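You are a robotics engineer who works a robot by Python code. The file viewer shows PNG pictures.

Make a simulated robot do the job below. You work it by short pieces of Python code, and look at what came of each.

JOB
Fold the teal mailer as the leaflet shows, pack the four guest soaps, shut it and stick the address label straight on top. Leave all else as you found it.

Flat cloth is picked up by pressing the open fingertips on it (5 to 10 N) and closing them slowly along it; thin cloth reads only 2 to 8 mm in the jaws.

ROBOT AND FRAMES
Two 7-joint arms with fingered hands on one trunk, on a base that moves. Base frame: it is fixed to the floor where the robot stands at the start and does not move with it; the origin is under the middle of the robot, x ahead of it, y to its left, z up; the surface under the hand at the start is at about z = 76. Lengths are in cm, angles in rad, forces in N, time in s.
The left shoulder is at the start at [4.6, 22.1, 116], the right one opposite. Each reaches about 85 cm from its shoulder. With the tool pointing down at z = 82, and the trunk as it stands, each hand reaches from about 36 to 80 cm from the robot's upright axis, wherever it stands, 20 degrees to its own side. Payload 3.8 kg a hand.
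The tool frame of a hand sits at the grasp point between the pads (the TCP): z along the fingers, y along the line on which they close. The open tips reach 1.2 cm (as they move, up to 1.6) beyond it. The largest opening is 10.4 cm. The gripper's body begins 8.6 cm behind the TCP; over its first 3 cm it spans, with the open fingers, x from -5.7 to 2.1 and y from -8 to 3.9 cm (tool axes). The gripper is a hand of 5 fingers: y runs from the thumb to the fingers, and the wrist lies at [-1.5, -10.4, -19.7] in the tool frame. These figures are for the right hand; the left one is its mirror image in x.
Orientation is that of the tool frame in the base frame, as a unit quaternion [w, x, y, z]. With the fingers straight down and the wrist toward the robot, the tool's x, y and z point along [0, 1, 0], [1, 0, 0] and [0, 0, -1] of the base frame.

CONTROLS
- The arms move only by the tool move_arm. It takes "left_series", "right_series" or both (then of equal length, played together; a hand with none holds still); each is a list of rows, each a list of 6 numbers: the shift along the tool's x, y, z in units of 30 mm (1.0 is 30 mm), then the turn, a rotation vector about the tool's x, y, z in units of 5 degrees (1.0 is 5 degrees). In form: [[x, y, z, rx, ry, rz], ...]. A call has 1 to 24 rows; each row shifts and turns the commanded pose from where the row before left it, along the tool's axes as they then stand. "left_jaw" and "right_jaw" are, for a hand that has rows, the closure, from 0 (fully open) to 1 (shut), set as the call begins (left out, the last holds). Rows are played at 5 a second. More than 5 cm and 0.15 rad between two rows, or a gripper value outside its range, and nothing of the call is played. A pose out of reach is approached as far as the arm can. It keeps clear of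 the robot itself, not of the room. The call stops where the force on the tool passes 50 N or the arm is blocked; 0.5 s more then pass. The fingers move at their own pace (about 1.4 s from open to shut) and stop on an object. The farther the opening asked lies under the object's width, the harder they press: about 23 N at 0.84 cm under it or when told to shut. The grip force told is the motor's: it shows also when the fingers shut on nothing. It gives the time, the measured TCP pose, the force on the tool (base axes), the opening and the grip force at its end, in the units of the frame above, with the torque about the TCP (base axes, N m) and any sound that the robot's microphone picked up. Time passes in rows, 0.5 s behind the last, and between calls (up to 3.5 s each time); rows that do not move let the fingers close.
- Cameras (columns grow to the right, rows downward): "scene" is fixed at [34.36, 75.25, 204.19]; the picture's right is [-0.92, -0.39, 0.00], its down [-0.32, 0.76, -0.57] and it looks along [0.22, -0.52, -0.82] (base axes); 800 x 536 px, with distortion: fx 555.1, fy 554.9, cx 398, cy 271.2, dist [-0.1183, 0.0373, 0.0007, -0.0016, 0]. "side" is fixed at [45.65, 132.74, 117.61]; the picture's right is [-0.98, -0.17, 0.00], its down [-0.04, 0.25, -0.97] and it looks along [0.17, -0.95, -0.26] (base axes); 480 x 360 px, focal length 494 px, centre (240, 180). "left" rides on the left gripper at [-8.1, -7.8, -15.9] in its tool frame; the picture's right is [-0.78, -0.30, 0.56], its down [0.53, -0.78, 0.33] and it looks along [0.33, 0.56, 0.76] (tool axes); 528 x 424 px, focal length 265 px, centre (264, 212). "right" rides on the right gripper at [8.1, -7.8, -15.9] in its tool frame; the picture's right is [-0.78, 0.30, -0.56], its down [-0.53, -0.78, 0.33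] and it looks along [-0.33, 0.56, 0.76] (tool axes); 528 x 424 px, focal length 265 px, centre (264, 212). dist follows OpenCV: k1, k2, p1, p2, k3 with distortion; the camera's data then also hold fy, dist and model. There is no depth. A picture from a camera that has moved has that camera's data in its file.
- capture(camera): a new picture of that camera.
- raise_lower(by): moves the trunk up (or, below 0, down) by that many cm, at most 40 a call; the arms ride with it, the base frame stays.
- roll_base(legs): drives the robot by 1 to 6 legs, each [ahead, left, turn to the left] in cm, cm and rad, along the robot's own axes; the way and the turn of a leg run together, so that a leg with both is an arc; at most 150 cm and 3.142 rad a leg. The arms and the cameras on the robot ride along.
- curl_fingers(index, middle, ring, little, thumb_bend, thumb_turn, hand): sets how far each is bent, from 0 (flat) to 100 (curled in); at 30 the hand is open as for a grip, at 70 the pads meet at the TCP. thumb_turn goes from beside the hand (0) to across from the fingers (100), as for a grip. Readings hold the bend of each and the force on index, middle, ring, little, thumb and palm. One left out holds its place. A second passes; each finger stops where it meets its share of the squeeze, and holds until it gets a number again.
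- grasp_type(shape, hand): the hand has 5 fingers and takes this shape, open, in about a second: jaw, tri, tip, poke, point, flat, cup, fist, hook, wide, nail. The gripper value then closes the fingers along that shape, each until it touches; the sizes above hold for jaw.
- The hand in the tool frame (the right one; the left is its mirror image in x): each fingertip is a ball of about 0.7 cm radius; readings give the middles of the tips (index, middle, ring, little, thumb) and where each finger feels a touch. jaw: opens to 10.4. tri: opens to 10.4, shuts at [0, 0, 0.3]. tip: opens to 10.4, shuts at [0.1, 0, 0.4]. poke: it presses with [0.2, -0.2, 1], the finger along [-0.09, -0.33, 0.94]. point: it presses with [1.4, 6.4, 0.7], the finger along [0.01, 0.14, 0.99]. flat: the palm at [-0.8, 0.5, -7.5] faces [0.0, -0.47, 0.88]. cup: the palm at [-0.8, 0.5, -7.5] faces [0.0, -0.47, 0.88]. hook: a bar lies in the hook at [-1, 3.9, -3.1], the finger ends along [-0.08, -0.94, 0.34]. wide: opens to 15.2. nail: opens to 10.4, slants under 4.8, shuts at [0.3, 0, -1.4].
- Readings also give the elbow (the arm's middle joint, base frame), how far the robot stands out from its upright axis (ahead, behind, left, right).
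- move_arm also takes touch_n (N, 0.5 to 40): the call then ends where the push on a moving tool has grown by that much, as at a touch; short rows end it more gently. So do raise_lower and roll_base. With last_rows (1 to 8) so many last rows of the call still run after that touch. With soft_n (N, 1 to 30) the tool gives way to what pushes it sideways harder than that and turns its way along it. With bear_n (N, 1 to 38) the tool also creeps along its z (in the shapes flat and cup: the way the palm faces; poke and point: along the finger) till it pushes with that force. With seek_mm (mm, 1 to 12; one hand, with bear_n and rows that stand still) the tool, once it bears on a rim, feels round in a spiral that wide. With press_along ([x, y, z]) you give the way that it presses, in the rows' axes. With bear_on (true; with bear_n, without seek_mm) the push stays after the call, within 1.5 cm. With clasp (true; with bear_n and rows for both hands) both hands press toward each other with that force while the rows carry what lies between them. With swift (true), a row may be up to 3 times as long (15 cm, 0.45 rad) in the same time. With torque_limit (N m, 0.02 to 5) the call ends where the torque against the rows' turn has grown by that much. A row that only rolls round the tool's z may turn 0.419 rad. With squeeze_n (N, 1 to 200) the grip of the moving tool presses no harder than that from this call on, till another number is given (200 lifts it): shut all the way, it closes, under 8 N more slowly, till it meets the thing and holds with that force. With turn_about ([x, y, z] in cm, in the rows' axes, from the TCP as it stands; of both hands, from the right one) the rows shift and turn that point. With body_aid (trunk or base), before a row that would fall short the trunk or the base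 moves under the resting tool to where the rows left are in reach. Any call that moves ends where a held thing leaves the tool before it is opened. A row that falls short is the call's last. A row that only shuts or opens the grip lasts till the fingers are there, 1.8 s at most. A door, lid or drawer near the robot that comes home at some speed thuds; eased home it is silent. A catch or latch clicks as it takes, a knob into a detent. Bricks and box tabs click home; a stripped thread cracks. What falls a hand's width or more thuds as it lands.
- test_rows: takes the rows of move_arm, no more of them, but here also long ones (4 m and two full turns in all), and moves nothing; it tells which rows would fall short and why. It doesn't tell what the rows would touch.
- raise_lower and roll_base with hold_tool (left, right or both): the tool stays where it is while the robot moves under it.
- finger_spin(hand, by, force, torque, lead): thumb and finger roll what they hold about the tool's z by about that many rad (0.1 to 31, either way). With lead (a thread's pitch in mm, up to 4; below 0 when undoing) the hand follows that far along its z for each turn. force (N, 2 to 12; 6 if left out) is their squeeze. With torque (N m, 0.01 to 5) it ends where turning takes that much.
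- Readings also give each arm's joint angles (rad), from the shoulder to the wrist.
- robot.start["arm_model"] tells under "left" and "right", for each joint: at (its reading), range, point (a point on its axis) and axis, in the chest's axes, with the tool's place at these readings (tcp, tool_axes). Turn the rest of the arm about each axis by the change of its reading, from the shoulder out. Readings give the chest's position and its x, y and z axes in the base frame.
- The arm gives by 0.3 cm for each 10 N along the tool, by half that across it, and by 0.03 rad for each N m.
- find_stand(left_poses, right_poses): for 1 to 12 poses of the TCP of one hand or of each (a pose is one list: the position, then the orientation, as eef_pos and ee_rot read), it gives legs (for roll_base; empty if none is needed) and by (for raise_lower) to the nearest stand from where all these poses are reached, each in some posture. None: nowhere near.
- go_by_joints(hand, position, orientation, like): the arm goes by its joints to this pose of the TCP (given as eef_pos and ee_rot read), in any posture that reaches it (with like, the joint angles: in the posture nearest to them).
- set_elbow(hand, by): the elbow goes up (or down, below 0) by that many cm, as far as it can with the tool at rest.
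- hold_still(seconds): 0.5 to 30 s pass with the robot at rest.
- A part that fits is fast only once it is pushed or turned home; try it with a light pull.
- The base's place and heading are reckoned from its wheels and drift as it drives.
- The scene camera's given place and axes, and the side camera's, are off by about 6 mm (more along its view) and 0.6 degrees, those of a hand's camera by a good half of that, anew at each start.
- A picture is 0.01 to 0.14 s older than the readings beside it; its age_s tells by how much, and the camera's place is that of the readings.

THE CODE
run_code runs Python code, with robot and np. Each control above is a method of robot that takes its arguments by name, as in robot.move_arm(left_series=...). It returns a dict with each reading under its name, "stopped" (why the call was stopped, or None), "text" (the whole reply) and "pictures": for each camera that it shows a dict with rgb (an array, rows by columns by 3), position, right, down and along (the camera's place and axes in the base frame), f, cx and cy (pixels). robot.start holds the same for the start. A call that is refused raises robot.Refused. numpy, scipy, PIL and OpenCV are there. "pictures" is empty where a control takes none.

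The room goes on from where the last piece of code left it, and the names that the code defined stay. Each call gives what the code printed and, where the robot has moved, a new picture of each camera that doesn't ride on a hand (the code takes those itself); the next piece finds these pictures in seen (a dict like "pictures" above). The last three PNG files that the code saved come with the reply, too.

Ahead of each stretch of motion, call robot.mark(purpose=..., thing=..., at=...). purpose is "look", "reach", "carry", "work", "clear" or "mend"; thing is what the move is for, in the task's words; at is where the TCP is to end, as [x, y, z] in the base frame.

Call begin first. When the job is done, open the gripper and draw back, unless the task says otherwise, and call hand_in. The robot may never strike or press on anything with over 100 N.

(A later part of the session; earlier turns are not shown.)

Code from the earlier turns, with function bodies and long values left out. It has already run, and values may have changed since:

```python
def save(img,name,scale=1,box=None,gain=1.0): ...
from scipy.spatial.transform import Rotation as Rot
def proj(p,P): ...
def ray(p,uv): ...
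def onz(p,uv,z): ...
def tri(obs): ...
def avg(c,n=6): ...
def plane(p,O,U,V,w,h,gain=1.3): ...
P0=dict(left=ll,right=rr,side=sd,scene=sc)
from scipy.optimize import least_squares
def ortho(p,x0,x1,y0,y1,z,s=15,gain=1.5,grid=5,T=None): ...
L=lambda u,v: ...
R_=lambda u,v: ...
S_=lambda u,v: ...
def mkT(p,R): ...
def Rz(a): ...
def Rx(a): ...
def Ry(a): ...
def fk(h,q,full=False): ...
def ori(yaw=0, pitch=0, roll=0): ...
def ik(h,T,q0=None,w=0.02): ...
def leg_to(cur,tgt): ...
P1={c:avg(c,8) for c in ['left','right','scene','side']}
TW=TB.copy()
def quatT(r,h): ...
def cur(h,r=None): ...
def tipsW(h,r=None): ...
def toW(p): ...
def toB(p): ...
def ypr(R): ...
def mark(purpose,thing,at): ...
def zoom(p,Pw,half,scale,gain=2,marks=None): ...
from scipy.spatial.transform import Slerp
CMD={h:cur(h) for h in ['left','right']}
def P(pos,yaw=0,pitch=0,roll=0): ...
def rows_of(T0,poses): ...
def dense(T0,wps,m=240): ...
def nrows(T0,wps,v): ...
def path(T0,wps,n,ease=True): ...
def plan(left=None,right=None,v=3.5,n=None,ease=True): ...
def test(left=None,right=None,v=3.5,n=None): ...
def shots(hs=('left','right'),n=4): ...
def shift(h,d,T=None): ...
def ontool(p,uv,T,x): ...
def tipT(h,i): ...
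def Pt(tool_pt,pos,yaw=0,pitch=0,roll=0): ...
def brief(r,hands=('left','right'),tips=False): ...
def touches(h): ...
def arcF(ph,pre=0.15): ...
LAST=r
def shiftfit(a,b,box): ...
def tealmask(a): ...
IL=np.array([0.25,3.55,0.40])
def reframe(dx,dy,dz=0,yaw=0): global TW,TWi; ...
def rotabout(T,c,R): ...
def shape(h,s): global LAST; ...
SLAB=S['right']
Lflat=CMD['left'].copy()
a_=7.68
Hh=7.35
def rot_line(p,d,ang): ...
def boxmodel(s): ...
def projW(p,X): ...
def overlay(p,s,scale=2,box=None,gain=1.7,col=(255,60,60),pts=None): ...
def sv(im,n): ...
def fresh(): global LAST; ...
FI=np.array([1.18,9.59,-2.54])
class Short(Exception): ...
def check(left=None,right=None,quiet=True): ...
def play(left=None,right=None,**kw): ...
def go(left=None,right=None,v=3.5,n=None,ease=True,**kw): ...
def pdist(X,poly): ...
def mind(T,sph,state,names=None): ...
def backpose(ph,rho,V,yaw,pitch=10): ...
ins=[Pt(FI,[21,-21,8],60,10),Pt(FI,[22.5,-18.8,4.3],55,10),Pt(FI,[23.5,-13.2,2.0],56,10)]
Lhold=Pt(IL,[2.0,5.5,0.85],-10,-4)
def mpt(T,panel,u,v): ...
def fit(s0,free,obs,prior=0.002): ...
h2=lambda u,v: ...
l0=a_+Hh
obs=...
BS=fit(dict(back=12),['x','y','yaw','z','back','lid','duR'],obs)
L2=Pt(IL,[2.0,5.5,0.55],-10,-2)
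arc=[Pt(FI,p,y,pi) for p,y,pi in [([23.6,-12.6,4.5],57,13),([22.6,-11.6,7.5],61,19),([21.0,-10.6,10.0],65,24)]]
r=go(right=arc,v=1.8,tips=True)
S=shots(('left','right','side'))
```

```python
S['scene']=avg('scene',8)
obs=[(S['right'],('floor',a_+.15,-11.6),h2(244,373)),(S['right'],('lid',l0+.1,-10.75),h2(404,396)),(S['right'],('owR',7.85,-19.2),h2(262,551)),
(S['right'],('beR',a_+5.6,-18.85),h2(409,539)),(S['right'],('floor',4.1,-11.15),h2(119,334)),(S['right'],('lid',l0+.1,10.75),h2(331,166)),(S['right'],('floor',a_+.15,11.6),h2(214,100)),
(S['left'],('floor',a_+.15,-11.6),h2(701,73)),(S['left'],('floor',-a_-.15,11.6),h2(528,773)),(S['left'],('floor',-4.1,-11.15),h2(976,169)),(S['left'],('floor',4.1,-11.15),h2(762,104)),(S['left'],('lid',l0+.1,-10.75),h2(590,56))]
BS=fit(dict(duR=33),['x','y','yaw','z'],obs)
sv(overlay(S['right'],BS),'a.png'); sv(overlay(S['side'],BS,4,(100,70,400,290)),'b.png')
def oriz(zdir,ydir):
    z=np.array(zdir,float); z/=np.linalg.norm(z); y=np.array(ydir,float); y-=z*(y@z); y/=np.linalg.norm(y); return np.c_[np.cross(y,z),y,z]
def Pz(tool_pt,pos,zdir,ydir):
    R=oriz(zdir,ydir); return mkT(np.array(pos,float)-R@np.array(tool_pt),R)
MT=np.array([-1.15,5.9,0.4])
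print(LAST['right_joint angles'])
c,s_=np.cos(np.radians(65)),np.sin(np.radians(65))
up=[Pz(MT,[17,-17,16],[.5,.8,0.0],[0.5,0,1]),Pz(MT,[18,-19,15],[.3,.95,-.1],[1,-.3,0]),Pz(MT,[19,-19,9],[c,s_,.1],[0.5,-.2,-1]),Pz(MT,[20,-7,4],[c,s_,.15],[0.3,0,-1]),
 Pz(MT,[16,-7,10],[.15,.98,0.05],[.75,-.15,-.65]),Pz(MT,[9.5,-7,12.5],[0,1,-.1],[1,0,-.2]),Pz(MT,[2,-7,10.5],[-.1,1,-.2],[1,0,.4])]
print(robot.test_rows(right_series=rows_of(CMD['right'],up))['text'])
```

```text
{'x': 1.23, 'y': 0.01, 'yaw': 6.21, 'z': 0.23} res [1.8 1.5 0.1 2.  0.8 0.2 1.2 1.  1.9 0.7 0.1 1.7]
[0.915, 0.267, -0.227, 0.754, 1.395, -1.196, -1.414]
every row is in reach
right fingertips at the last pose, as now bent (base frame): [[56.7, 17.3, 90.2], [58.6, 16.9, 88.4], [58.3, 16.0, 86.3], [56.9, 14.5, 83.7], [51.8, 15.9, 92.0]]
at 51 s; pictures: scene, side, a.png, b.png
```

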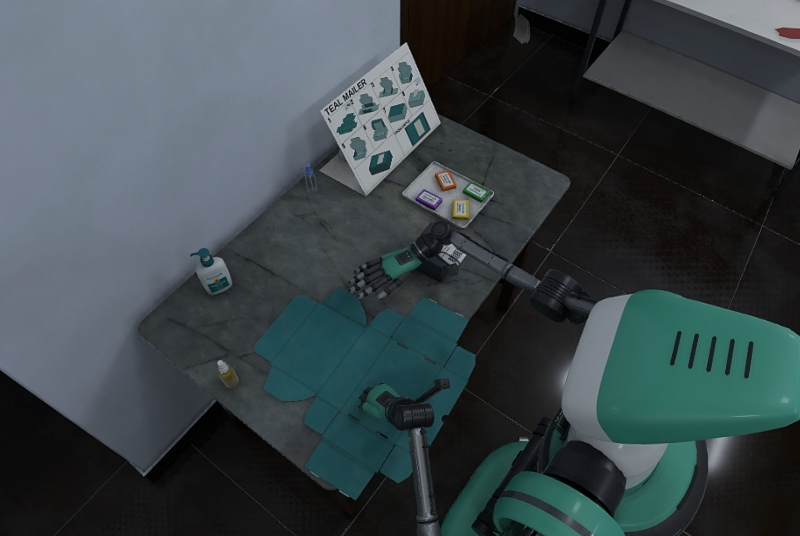

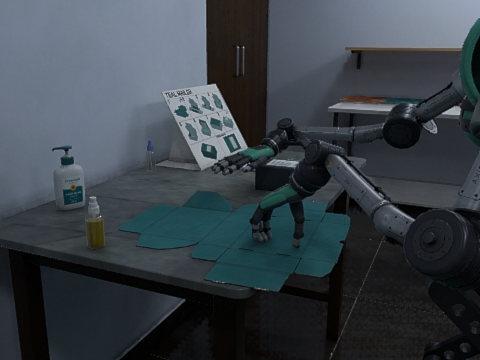

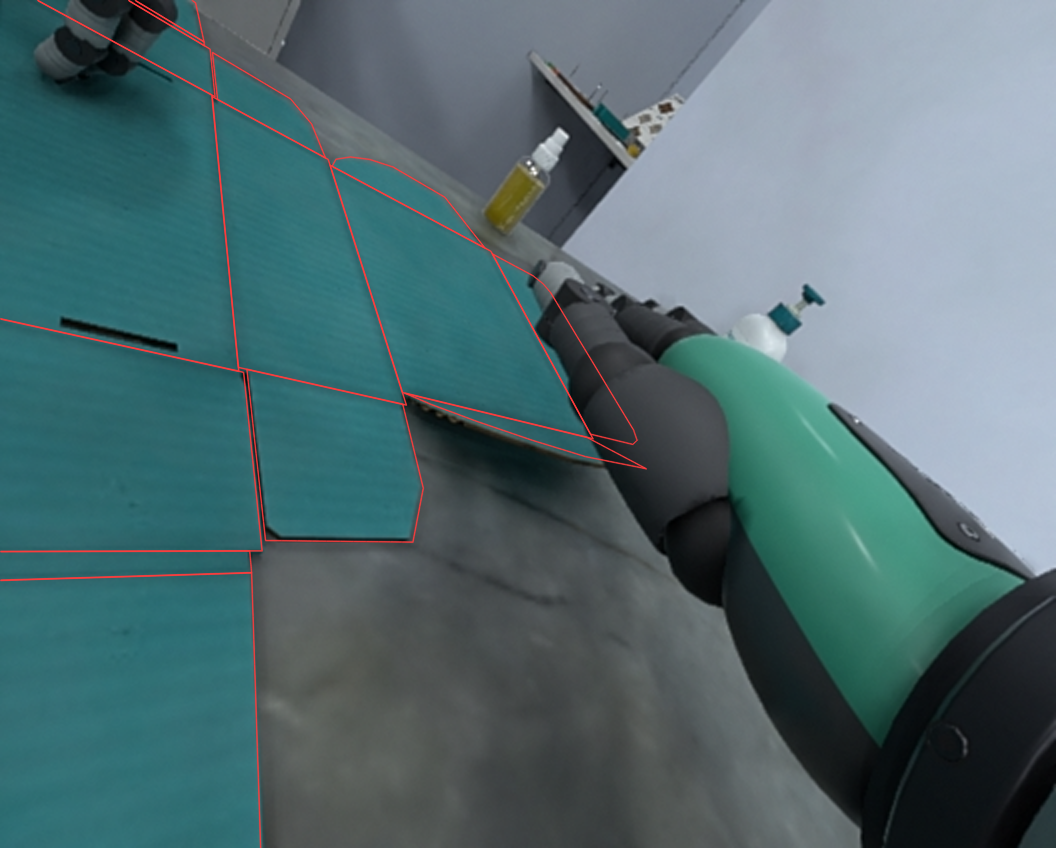

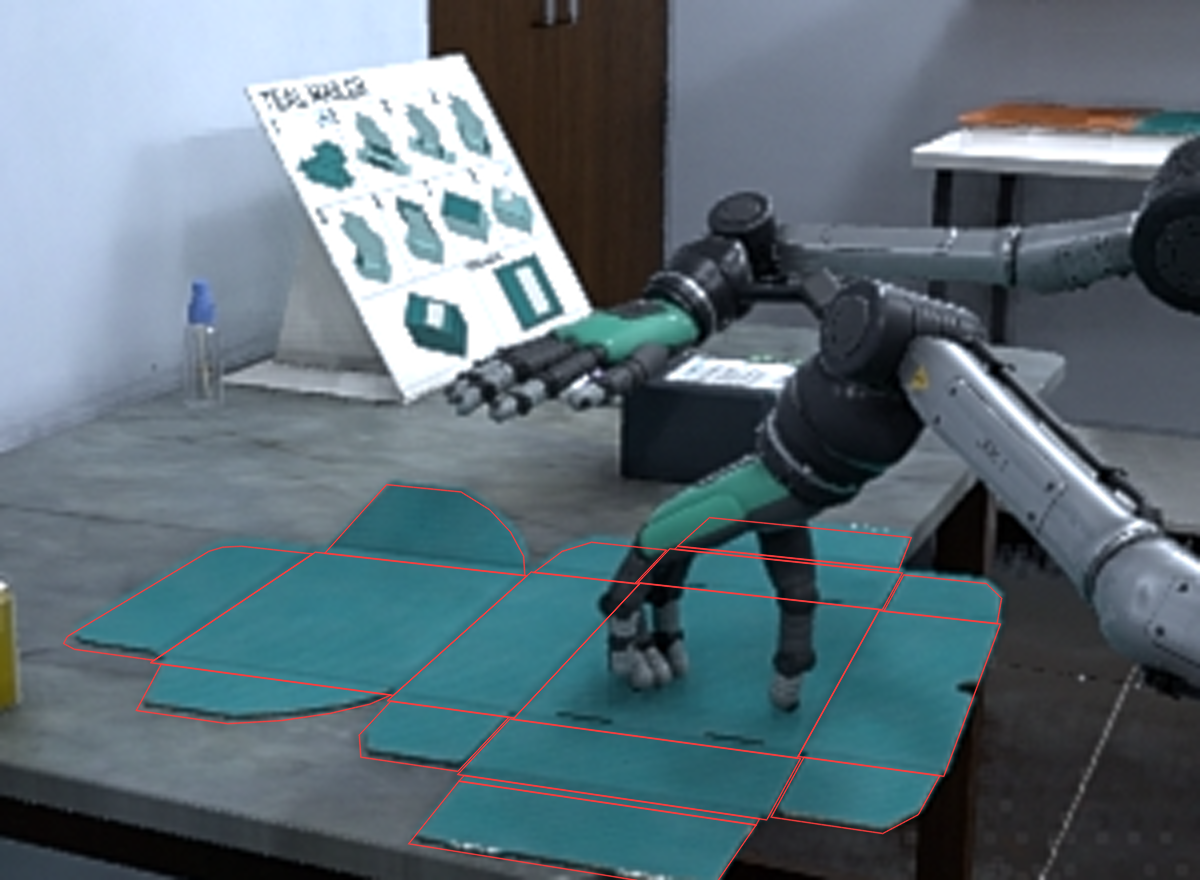

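```python
sdn=avg('side',12)
# plane x_tool = 1.2 of the left hand: rows = -z_tool (up), cols = y_tool
Tl=TW@cur('left')
Tp=Tl@mkT([1.2,0,0],np.array([[0,0,1],[0,1,0],[-1,0,0.]]))
sdc=dict(sdn); 
im=ortho(sdc,-3,30,-22,12,0,s=30,T=Tp,grid=2,gain=2.2); sv(im,'a.png')
print(cur('left'))
# dispenser and label from the earlier close view
im=ortho(SLAB,4,28,-48,-26,6.9,s=30,T=TW,grid=2,gain=1.3); im2=ortho(P1['right'] if False else P0['right'],4,28,-48,-26,6.9,s=30,T=TW,grid=2,gain=1.6); sv(np.hstack([im,im2]),'b.png')
```

```text
[[ 1.63387324e-01  9.86387209e-01 -1.85703333e-02 -1.36036436e+00]
 [ 9.86561977e-01 -1.63354177e-01  3.29829697e-03  5.98792112e+00]
 [ 2.19856434e-04 -1.88596846e-02 -9.99822116e-01  1.62000000e+00]
 [ 0.00000000e+00  0.00000000e+00  0.00000000e+00  1.00000000e+00]]
at 51 s; pictures: a.png, b.png
```

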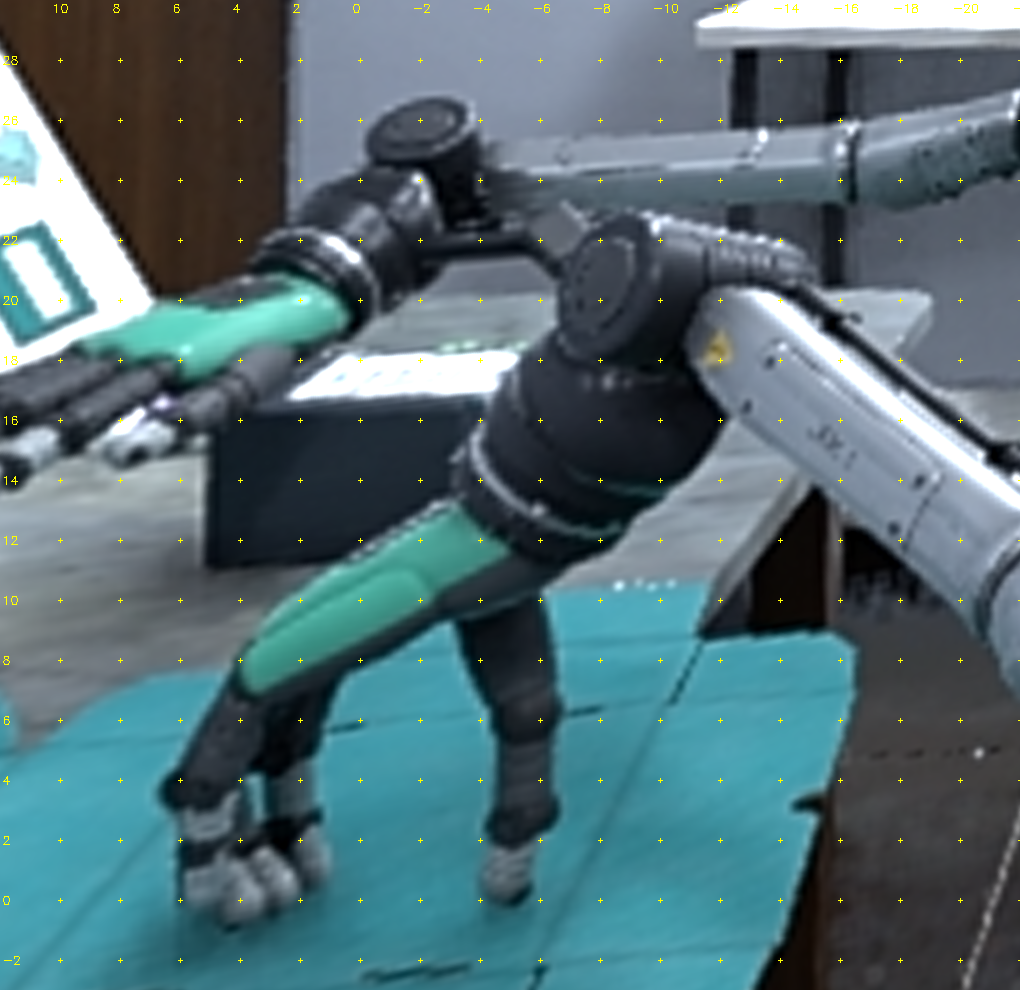

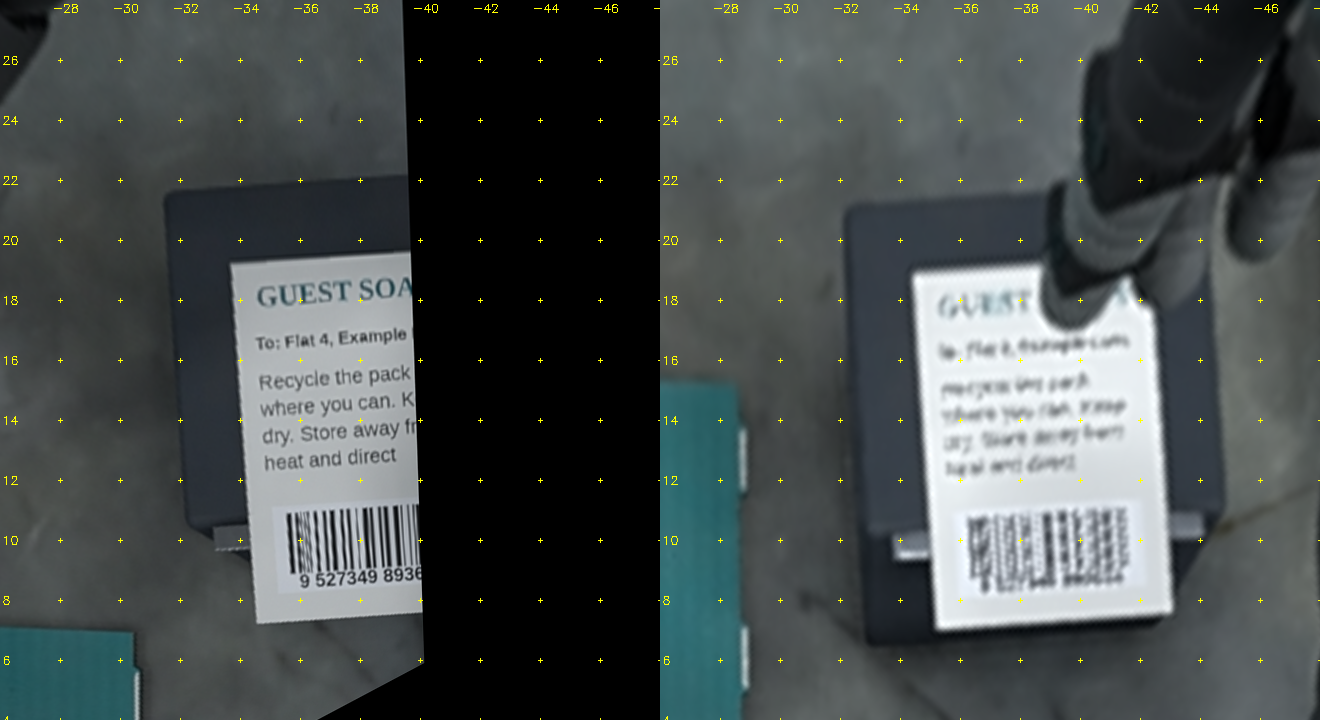

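```python
MCP=np.array([[0.6,2.9,-7.7],[-1.2,3.1,-7.8],[-2.9,2.9,-7.7],[-4.5,2.3,-7.9],[0.4,-3.8,-9.4]]); FL=[8.6,9.6,8.8,7.0,10.0]
def handsph(h,tips=None):
    tips=np.array(LAST[h+'_fingertips'] if tips is None else tips,float).copy()
    if h=='left': tips[:,0]*=-1
    out=[];nm=[]
    for i in range(5):
        a,b=MCP[i],tips[i]; c=np.linalg.norm(b-a); Lf=max(FL[i],c*1.0005)
        if i==4 and tips[4][0]>2.5: Lf=c*1.001
        th=np.linspace(0.01,3,300); th=th[np.argmin(np.abs(np.sin(th)/th-c/Lf))]; Rr=Lf/(2*th)
        e=(b-a)/c; n=np.cross([1,0,0],e)*(-1 if i<4 else 1); n/=np.linalg.norm(n)
        ts=(0,.2,.4,.55,.7,.85,1); rs=(1.1,.95,.9,.9,.8,.8,.75) if i<4 else (1.8,1.7,1.35,1.0,1.0,.9,.82)
        for t,r_ in zip(ts,rs):
            ang=(2*t-1)*th; out.append(np.r_[(a+b)/2+e*Rr*np.sin(ang)+n*Rr*(np.cos(ang)-np.cos(th)),r_]); nm.append('imrlt'[i]+'%d'%(t*10))
    for x in (0.3,-1.9,-4.1):
        for y,z in ((1.0,-9),(-1,-10.1),(-3,-11.2)): out.append([x*(1 if y>-2 else .8),y,z,1.5]); nm.append('palm')
    for s_,n_ in (([-1.5,-5.8,-13.3,3.3],'ring'),([-1.5,-7.8,-16,3.7],'flange'),([-1.5,-10.4,-19.7,3.8],'wrist'),([8.4,-8.4,-16.7,2.3],'cam'),([4,-8.4,-16.7,1.2],'camarm')): out.append(s_); nm.append(n_)
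    out=np.array(out,float)
    if h=='left': out[:,0]*=-1
    return out,nm
def pdist_many(C,poly):
    o=poly[0]; n=np.zeros(3)
    for i in range(len(poly)): n+=np.cross(poly[i]-o,poly[(i+1)%len(poly)]-o)
    n/=np.linalg.norm(n); h=(C-o)@n; Q=C-h[:,None]*n
    ins=np.ones(len(C),bool); dm=np.full(len(C),1e9)
    for i in range(len(poly)):
        a,b=poly[i],poly[(i+1)%len(poly)]; e=b-a
        ins&=(np.cross(e,Q-a)@n>=0); t=np.clip((C-a)@e/(e@e),0,1); dm=np.minimum(dm,np.linalg.norm(C-a-t[:,None]*e,axis=1))
    return np.where(ins,np.abs(h),dm)
TW1=TW.copy()   # frame in which the dispenser was measured
def clear(T,hs,state,thr=1.0,skip=(),other=None):
    sph,nm=hs; C=sph[:,:3]@T[:3,:3].T+T[:3,3]; R=sph[:,3]; out={}
    def add(k,d):
        i=int(np.argmin(d))
        if d[i]<thr and k not in skip: out[k]='%s %.1f'%(nm[i],d[i])
    if state is not None:
        for k,poly in boxmodel(state)[0].items(): add(k,pdist_many(C,poly)-R-0.08)
    M=np.linalg.inv(TW1)@TW; C1=C@M[:3,:3].T+M[:3,3]
    def bx(lo,hi): return np.linalg.norm(np.maximum(np.maximum(np.array(lo)-C1,C1-np.array(hi)),0),axis=1)-R
    add('disp',bx([10,-44.5,0],[22,-31.6,7.1])); add('label',bx([7,-43,6.8],[19.5,-34,7.3])); add('table',bx([-3.6,-100,-3],[70,28.5,0.1]))
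    if other is not None:
        To,(so,no)=other; Co=so[:,:3]@To[:3,:3].T+To[:3,3]
        D=np.linalg.norm(C[:,None]-Co[None],axis=2)-R[:,None]-so[:,3][None]; i,j=np.unravel_index(np.argmin(D),D.shape)
        if D[i,j]<thr+1.5: out['other']='%s-%s %.1f'%(nm[i],no[j],D[i,j])
    return out
TIPS30=[[0.58,5.81,0.31],[-1.19,5.92,0.4],[-2.79,5.95,-0.03],[-4.39,5.67,-1.87],[4.04,5.56,-4.69]]
JAW=TIPS30[:4]+[[0.02,-5.93,0.24]]
for nm_,tp in (('thumb aside',TIPS30),('jaw',JAW)):
    hs=handsph('right',tp); print(nm_)
    for psi,el in ((65,0.0),(68,0.15),(72,0.25)):
        c,s_=np.cos(np.radians(psi)),np.sin(np.radians(psi))
        for pos in ([19,-17.5,5.5],[20,-12,5.0],[21,-5.5,5.5]):
            T=Pz(MT,pos,[c,s_,el],[0.35,0,-1]); print(psi,el,pos,clear(T,hs,dict(BS,tilt=24,back=-2,duR=31)),'wrist',(T@[-1.5,-10.4,-19.7,1])[:3].round(0))
```

```text
thumb aside
65 0.0 [19, -17.5, 5.5] {} wrist [  6. -33.  21.]
65 0.0 [20, -12, 5.0] {'beR': 'l0 -1.0'} wrist [  7. -28.  20.]
65 0.0 [21, -5.5, 5.5] {'back': 'l0 -0.0', 'beR': 'l0 -1.0', 'duR': 't4 -1.1'} wrist [  8. -21.  21.]
68 0.15 [19, -17.5, 5.5] {'iwR': 'palm 0.6'} wrist [  6. -36.  18.]
68 0.15 [20, -12, 5.0] {'beR': 'l0 0.3'} wrist [  7. -31.  17.]
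68 0.15 [21, -5.5, 5.5] {'back': 'l0 0.9', 'beR': 'palm -1.5', 'duR': 't4 0.4'} wrist [  8. -24.  18.]
72 0.25 [19, -17.5, 5.5] {'iwR': 'palm 0.4'} wrist [  7. -38.  16.]
72 0.25 [20, -12, 5.0] {} wrist [  8. -32.  15.]
72 0.25 [21, -5.5, 5.5] {'beR': 'palm -0.7'} wrist [  9. -26.  16.]
jaw
65 0.0 [19, -17.5, 5.5] {} wrist [  6. -33.  21.]
65 0.0 [20, -12, 5.0] {'beR': 'l0 -1.0'} wrist [  7. -28.  20.]
65 0.0 [21, -5.5, 5.5] {'back': 'l0 -0.0', 'beR': 'l0 -1.0', 'duR': 'palm 0.6'} wrist [  8. -21.  21.]
68 0.15 [19, -17.5, 5.5] {'iwR': 'palm 0.6'} wrist [  6. -36.  18.]
68 0.15 [20, -12, 5.0] {'beR': 'l0 0.3'} wrist [  7. -31.  17.]
68 0.15 [21, -5.5, 5.5] {'back': 'l0 0.9', 'beR': 'palm -1.5'} wrist [  8. -24.  18.]
72 0.25 [19, -17.5, 5.5] {'iwR': 'palm 0.4'} wrist [  7. -38.  16.]
72 0.25 [20, -12, 5.0] {} wrist [  8. -32.  15.]
72 0.25 [21, -5.5, 5.5] {'beR': 'palm -0.7'} wrist [  9. -26.  16.]
at 51 s; pictures: none, as the robot has not moved
```

```python
def shoulder(h):
    A=np.array(LAST['chest axes']).T; return toW(np.array(LAST['chest position'])+A@np.array([3.97,22.1 if h=='left' else -22.1,0]))
print(shoulder('right'),shoulder('left'))
def envd(C,R):
    M=np.linalg.inv(TW1)@TW; C1=C@M[:3,:3].T+M[:3,3]
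    def bx(lo,hi): return np.linalg.norm(np.maximum(np.maximum(np.array(lo)-C1,C1-np.array(hi)),0),axis=1)-R
    return np.minimum(bx([10,-44.5,0],[22,-31.6,7.1]),bx([7,-43,6.8],[19.5,-34,7.3])),bx([-3.6,-100,-3],[70,28.5,0.1])
def optpose(h,hs,tool_pt,pos,Rnom,state,free_names=(),margin=0.5,wrot=0.6,wpos=5,other=None,reach=60.6,skip=()):
    sph,nm=hs; pol={k:v for k,v in boxmodel(state)[0].items() if k not in skip}; sh=shoulder(h); R=sph[:,3]
    mg=np.array([-0.05 if n in free_names else margin for n in nm]); wr=np.array([-1.5 if h=='right' else 1.5,-10.4,-19.7,1])
    if other is not None: To,(so,_)=other; Co=so[:,:3]@To[:3,:3].T+To[:3,3]
    def pose(x):
        Rm=Rot.from_rotvec(x[3:]).as_matrix()@Rnom; return mkT(np.array(pos)+x[:3]-Rm@tool_pt,Rm)
    def res(x):
        T=pose(x); C=sph[:,:3]@T[:3,:3].T+T[:3,3]
        d=np.min([pdist_many(C,p) for p in pol.values()],0)-R-0.08
        e1,e2=envd(C,R)
        o=[np.maximum(0,mg-d)*2,np.maximum(0,1.8-e1)*2,np.maximum(0,np.minimum(mg,0.5)-e2)*2,[3*max(0,np.linalg.norm((T@wr)[:3]-sh)-reach)],x[:3]*wpos,x[3:]*wrot*3]
        if other is not None: o.append(np.maximum(0,2-(np.linalg.norm(C[:,None]-Co[None],axis=2)-R[:,None]-so[:,3][None]).min(1)))
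        return np.concatenate(o)
    return pose(least_squares(res,np.zeros(6),diff_step=None,max_nfev=60).x)
J20=[[0.58,5.0,0.35],[-1.15,5.1,0.4],[-2.75,5.15,0],[-4.3,5.0,-1.6],[0,-5.1,0.27]]
hsR=handsph('right',J20); MT=np.array(J20[1])
def onpanel(state,panel,u,v,off): return (boxmodel(state)[1][panel]@[u,v,off,1])[:3]
st0=dict(BS,tilt=24,back=-2,duR=31)
def nomR(state,psi,el,lag=0):
    c,s_=np.cos(np.radians(psi)),np.sin(np.radians(psi)); Rl=boxmodel(state)[1]['lid'][:3,:3]
    return Rl@Ry(lag)@oriz([c,s_,el],[0,0,-1])
poses=[]
for v,off in ((-20.5,-3.5),(-15,-3.2),(-10.5,-2.6),(-7.3,-1.6)):
    T=optpose('right',hsR,MT,onpanel(st0,'lid',22,v,off),nomR(st0,72,0.15,8),st0,margin=0.9,wpos=1); poses.append(T)
    print(v,(T@np.r_[MT,1])[:3].round(1),T[:3,2].round(2),T[:3,1].round(2),clear(T,hsR,st0),(T@[-1.5,-10.4,-19.7,1])[:3].round(0))
ins=poses; arc=[]
for ph,psi,lag in ((35,74,5),(50,80,5),(70,90,5),(90,100,8),(110,106,12),(125,110,18)):
    st=dict(BS,back=ph,duR=36)
    T=optpose('right',hsR,MT,onpanel(st,'lid',21,-7.3,-0.92),nomR(st,psi,0.15,lag),st,free_names=('m10','r10','i10'),margin=0.3); arc.append(T)
    print(ph,(T@np.r_[MT,1])[:3].round(1),T[:3,2].round(2),T[:3,1].round(2),clear(T,hsR,st,0.6,other=(cur('left'),handsph('left'))),(T@[-1.5,-10.4,-19.7,1])[:3].round(0))
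```

```text
[-42.06854233 -26.28480337  40.099952  ] [-42.83758759  17.90768967  40.104372  ]
-20.5 [ 24.2 -18.    8.3] [0.25 0.96 0.14] [ 0.31  0.06 -0.95] {} [ 14. -38.  20.]
-15 [ 23.5 -12.5   8.3] [0.21 0.97 0.16] [ 0.29  0.1  -0.95] {} [ 15. -33.  20.]
-10.5 [22.9 -8.1  8.7] [0.17 0.97 0.18] [ 0.27  0.13 -0.95] {} [ 15. -29.  20.]
-7.3 [22.3 -4.9  9.3] [0.07 0.98 0.2 ] [ 0.36  0.16 -0.92] {'lid': 'l5 0.9', 'beR': 'palm 0.9', 'duR': 'l5 0.9'} [ 15. -27.  20.]
35 [21.  -5.2  7.3] [-0.04  0.97  0.25] [ 0.57  0.23 -0.79] {'lid': 'i10 0.0', 'beR': 'l0 0.3', 'duR': 'l7 0.3'} [ 13. -28.  14.]
50 [18.9 -5.4 10. ] [-0.14  0.96  0.25] [ 0.73  0.27 -0.62] {'lid': 'i10 0.0', 'beR': 'l0 0.5', 'duR': 'l7 0.3'} [ 10. -29.  14.]
70 [15.  -5.8 12.6] [-0.28  0.96  0.07] [ 0.89  0.28 -0.36] {'lid': 'i10 0.0', 'duR': 'l8 0.4'} [  7. -30.  17.]
90 [10.6 -6.3 13.7] [-0.33  0.93 -0.16] [ 0.94  0.32 -0.09] {'lid': 'm10 0.1', 'duR': 'l8 0.4'} [  2. -30.  18.]
110 [ 6.  -6.8 13.2] [-0.27  0.9  -0.34] [0.92 0.34 0.18] {'lid': 'm10 0.1', 'duR': 't0 0.4'} [ -3. -30.  17.]
125 [ 2.8 -7.2 11.8] [-0.12  0.82 -0.56] [0.9  0.33 0.29] {'lid': 'r10 0.1', 'duR': 'l10 0.3'} [ -9. -29.  18.]
at 51 s; pictures: none, as the robot has not moved
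```

```python
CMD['right']=cur('right')
Wr=np.array([-1.5,-10.4,-19.7])
T0=CMD['right']; T1=shift('right',[-1,-2.5,1.5],ins[0])
ax0=T0[:3,:3]@[0,.6,.8]; ax1=T1[:3,:3]@[0,.6,.8]
def rollpath(T0,T1,sign,lift=2.0,k=4):
    a0=T0[:3,:3]@[0,.6,.8]; a1=T1[:3,:3]@[0,.6,.8]; sw=Rot.align_vectors([a1],[a0])[0]
    Rel=T0[:3,:3].T@sw.as_matrix().T@T1[:3,:3]; rv=Rot.from_matrix(Rel).as_rotvec(); ang=rv@[0,.6,.8]
    if np.sign(ang)!=sign: ang+=sign*2*np.pi
    w0=(T0@np.r_[Wr,1])[:3]; w1=(T1@np.r_[Wr,1])[:3]; out=[]
    for t in np.linspace(0,1,k+1)[1:]:
        R=Rot.from_rotvec(sw.as_rotvec()*t).as_matrix()@T0[:3,:3]@Rot.from_rotvec(np.array([0,.6,.8])*ang*t).as_matrix()
        out.append(mkT(w0+(w1-w0)*t+[0,0,lift*np.sin(np.pi*t)]-R@Wr,R))
    print('roll',np.degrees(ang)); return out
Rw=rollpath(T0,T1,1,1.5,6)
print([(T@[8.1,-7.8,-15.9,1])[2].round(0) for T in Rw])
hsF=handsph('right')
print([clear(T,hsF,dict(BS,duR=31),2.0) for T in Rw])
print(check(right=Rw+ins+arc,quiet=False))
```

```text
roll 162.04153564748088
[np.float64(21.0), np.float64(25.0), np.float64(27.0), np.float64(28.0), np.float64(26.0), np.float64(22.0)]
[{}, {}, {}, {}, {}, {}]
every row is in reach
True
at 51 s; pictures: scene, side
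```

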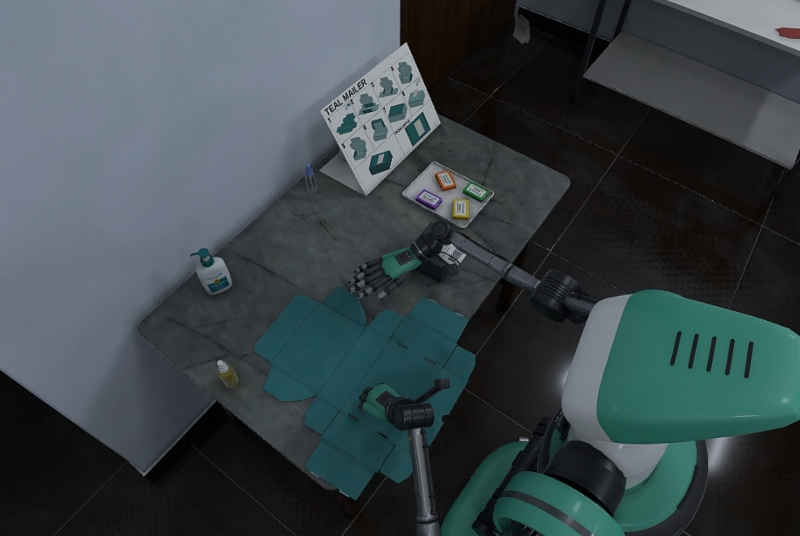

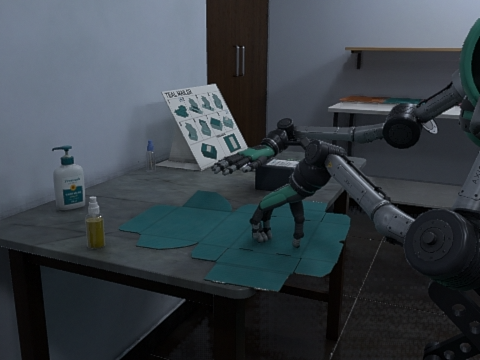

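```python
mark('mend','back wall of the teal mailer',Rw[-1][:3,3])
r=go(right=Rw,v=4.0)
shape('right','jaw')
Lf2=shift('left',[0,1.0,0],Lflat); CMD['left']=L2.copy()
Lrock=shift('left',[0.05,0,-0.33],rotabout(Lf2,[-3.3,0,0],Ry(-23)))
mark('work','rock the teal mailer on the table edge',Lrock[:3,3])
lp=[shift('left',[-0.1,0,0.7]),shift('left',[0.5,-0.3,0.45],Lf2),shift('left',[0,0,0.1],Lf2)]+[shift('left',[0.05*a/23,0,-0.33*a/23],rotabout(Lf2,[-3.3,0,0],Ry(-a))) for a in (3,7,11,15,19,22,23)]
r=play(left=lp,right=[CMD['right']]*len(lp),rj=0.16,tips=True)
S=shots(('left','right','side'))
sv(overlay(S['right'],st0),'a.png'); sv(overlay(S['side'],st0,4,(100,70,400,290)),'b.png'); sv(overlay(S['left'],st0,gain=1.4),'c.png')
```

```text
(right off plan by 0.37)
t 56.8 stopped: 
  right W [ 22.57 -21.41  14.67] ypr [-107.5  -98.6   16.3] F [-0.1 -0.3  0. ] gap 0.0 flat ff [0.0, 0.0, 0.0, 0.1, 0.0, 0.0] elb [-19. -35.  23.]
t 57.7 stopped: 
  right W [ 22.64 -21.39  14.91] ypr [-107.3  -98.6   16.4] F [ 0.7 -0.   0.5] gap 9.71 jaw ff [0.0, 0.1, 0.1, 0.0, 0.0, 0.0] elb [-19. -35.  23.]
    tipsW [[25.05, -21.0, 9.48], [23.68, -20.35, 8.57], [21.98, -20.25, 8.11], [19.82, -21.85, 7.55], [22.02, -21.56, 20.0]] 
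    tool [[0.56, 5.92, 0.21], [-1.14, 6.4, 0.36], [-2.85, 6.31, -0.04], [-4.53, 6.07, -2.21], [0.92, -5.03, 0.41]]
t 60.4 stopped: 
  left W [-3.49  7.04  1.48] ypr [-9.3 22.6  3.8] F [-1.2  0.2  5.7] gap 5.69 jaw ff [0.5, 1.0, 0.0, 0.1, 4.0, 0.0] elb [-44.  33.  15.]
    tipsW [[-0.11, 5.8, 2.45], [0.05, 7.52, 2.56], [0.25, 9.04, 3.02], [0.13, 10.52, 4.31], [-6.63, 7.77, -0.16]] 
    tool [[-0.61, 3.66, 0.43], [1.11, 3.55, 0.38], [2.67, 3.64, 0.03], [4.2, 3.76, -1.21], [0.1, -3.6, 0.29]]
     left_touch [[-0.96, 3.75, 1.16], [1.08, 3.5, 1.15], None, None, [-0.19, -3.97, 1.3]]
  right W [ 22.66 -21.4   14.87] ypr [-107.3  -98.6   16.4] F [-0.4  0.8 -0.3] gap 8.75 jaw ff [0.1, 0.0, 0.0, 0.0, 0.0, 0.0] elb [-19. -35.  23.]
    tipsW [[24.9, -20.79, 10.35], [23.35, -20.37, 9.76], [21.75, -20.22, 9.12], [19.98, -21.44, 8.48], [21.15, -21.37, 19.75]] 
    tool [[0.6, 5.02, 0.51], [-1.11, 5.12, 0.43], [-2.8, 5.24, 0.07], [-4.25, 5.22, -1.64], [-0.01, -5.1, 0.34]]
at 60 s; pictures: scene, side, a.png, b.png, c.png
```

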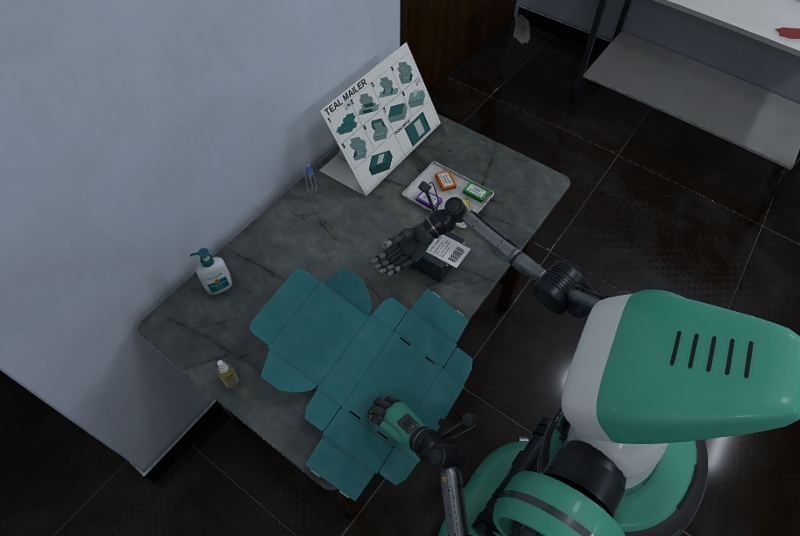

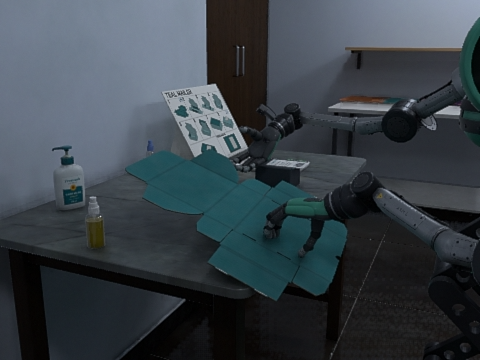

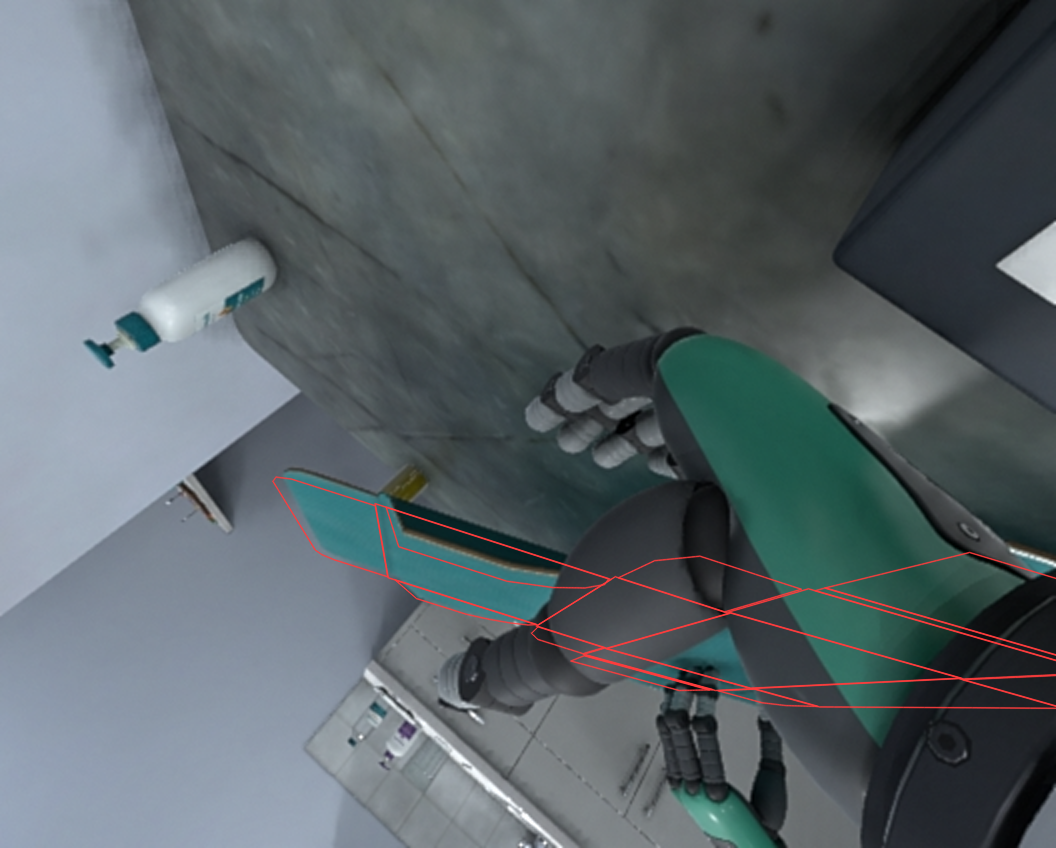

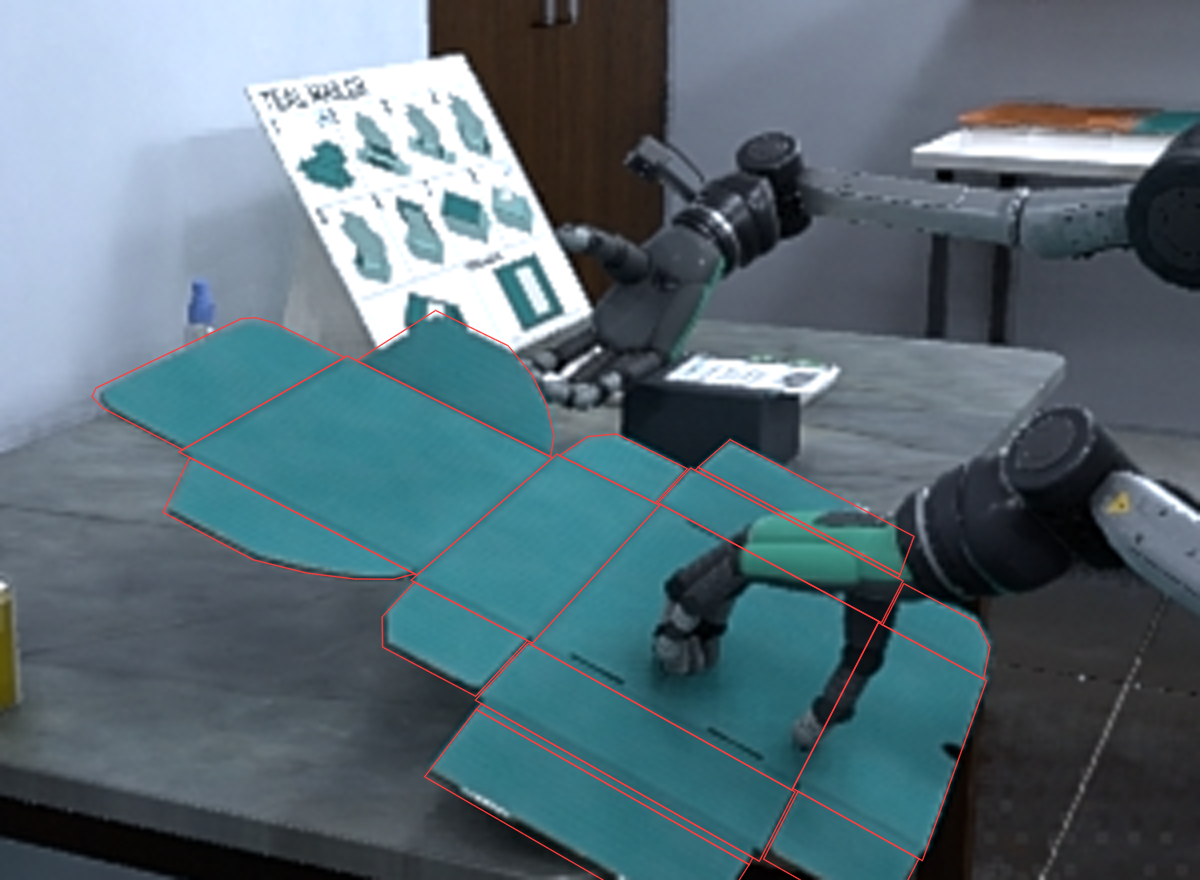

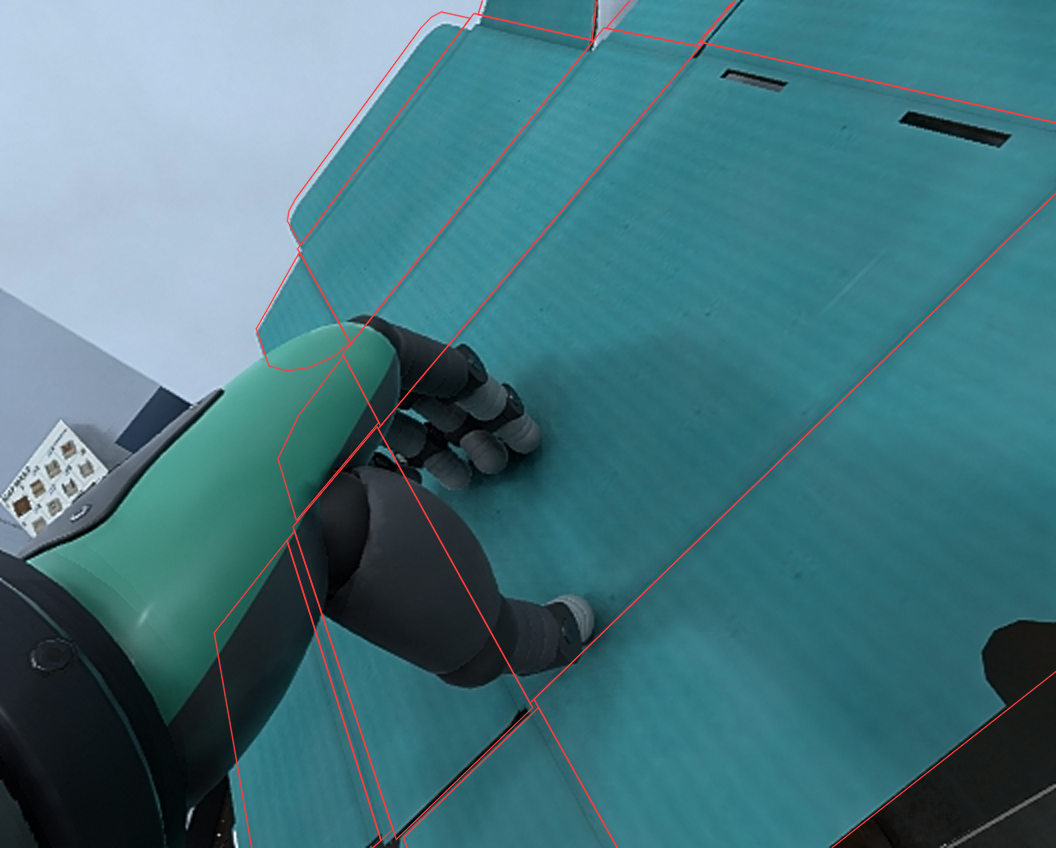

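```python
ins2=[shift('right',[0,0,-0.3],T) for T in ins[:3]]+[shift('right',[-0.2,-0.3,-0.6],ins[3])]
mark('reach','back wall of the teal mailer',ins2[-1][:3,3])
r=go(right=ins2,v=2.6,tips=True); assert not r['stopped']
def lerpT(A,B,t): return mkT(A[:3,3]+(B[:3,3]-A[:3,3])*t,Slerp([0,1],Rot.from_matrix([A[:3,:3],B[:3,:3]]))(t).as_matrix())
CMD['left']=Lrock.copy()
Lhold=shift('left',[0.1,0,-0.42],rotabout(Lf2,[-3.3,0,0],Ry(0.5)))
lp=[shift('left',[0.05+0.05*(1-a/23),0,-0.33-0.09*(1-a/23)],rotabout(Lf2,[-3.3,0,0],Ry(-a))) for a in (21.5,19,16,13,10,7,4,1.5)]+[Lhold]
rp=path(CMD['right'],[lerpT(arc[0],arc[1],0.4)],len(lp))
mark('work','fold up the back wall',rp[-1][:3,3])
r=play(lp,rp,tips=True)
S=shots(('left','right','side'))
st=dict(BS,back=41,duR=33)
sv(overlay(S['right'],st),'a.png'); sv(overlay(S['side'],st,4,(100,70,400,290)),'b.png'); sv(overlay(S['left'],st,gain=1.4),'c.png')
```

```text
t 62.5 stopped: 
  right W [21.19 -6.52 13.57] ypr [ -98.5 -101.8   19.7] F [-0.1 -0.3 -0.2] gap 8.76 jaw ff [0.0, 0.0, 0.0, 0.1, 0.1, 0.0] elb [-18. -28.  23.]
    tipsW [[23.58, -5.33, 9.25], [22.02, -5.16, 8.56], [20.46, -5.25, 7.81], [18.97, -6.73, 7.01], [19.39, -6.97, 18.33]] 
    tool [[0.6, 5.02, 0.51], [-1.11, 5.12, 0.43], [-2.8, 5.24, 0.07], [-4.25, 5.22, -1.64], [-0.01, -5.1, 0.34]]
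   (left off plan by 0.72)
t 64.8 stopped: 
  left W [-2.86  6.95  1.86] ypr [-10.2   1.   -0.1] F [-4.6  1.2 13.7] gap 5.64 jaw ff [6.5, 8.3, 0.0, 0.1, 0.0, 0.0] elb [-37.  32.  15.]
    tipsW [[0.53, 5.72, 1.58], [0.64, 7.41, 1.53], [1.2, 8.93, 1.89], [1.57, 10.42, 3.13], [-6.5, 7.47, 1.46]] 
    tool [[-0.61, 3.54, 0.34], [1.07, 3.35, 0.39], [2.67, 3.64, 0.03], [4.2, 3.76, -1.21], [-0.13, -3.69, 0.33]]
     left_touch [[-0.96, 3.71, 1.22], [1.26, 3.26, 1.16], None, None, None]
  right W [17.88 -7.15 12.59] ypr [ -98.  -109.2   39.5] F [ 1.8 -0.5 -2. ] gap 8.85 jaw ff [1.5, 1.1, 0.1, 0.3, 0.0, 0.1] elb [-21. -28.  20.]
    tipsW [[21.52, -5.52, 9.44], [20.29, -5.38, 8.26], [19.1, -5.52, 7.01], [18.11, -7.02, 5.67], [14.58, -8.05, 16.38]] 
    tool [[0.6, 5.02, 0.51], [-1.11, 5.12, 0.43], [-2.8, 5.24, 0.07], [-4.25, 5.22, -1.64], [-0.01, -5.1, 0.34]]
     right_touch [[0.67, 4.52, 0.51], [-1.12, 4.46, 0.52], None, None, None]
at 65 s; pictures: scene, side, a.png, b.png, c.png
```

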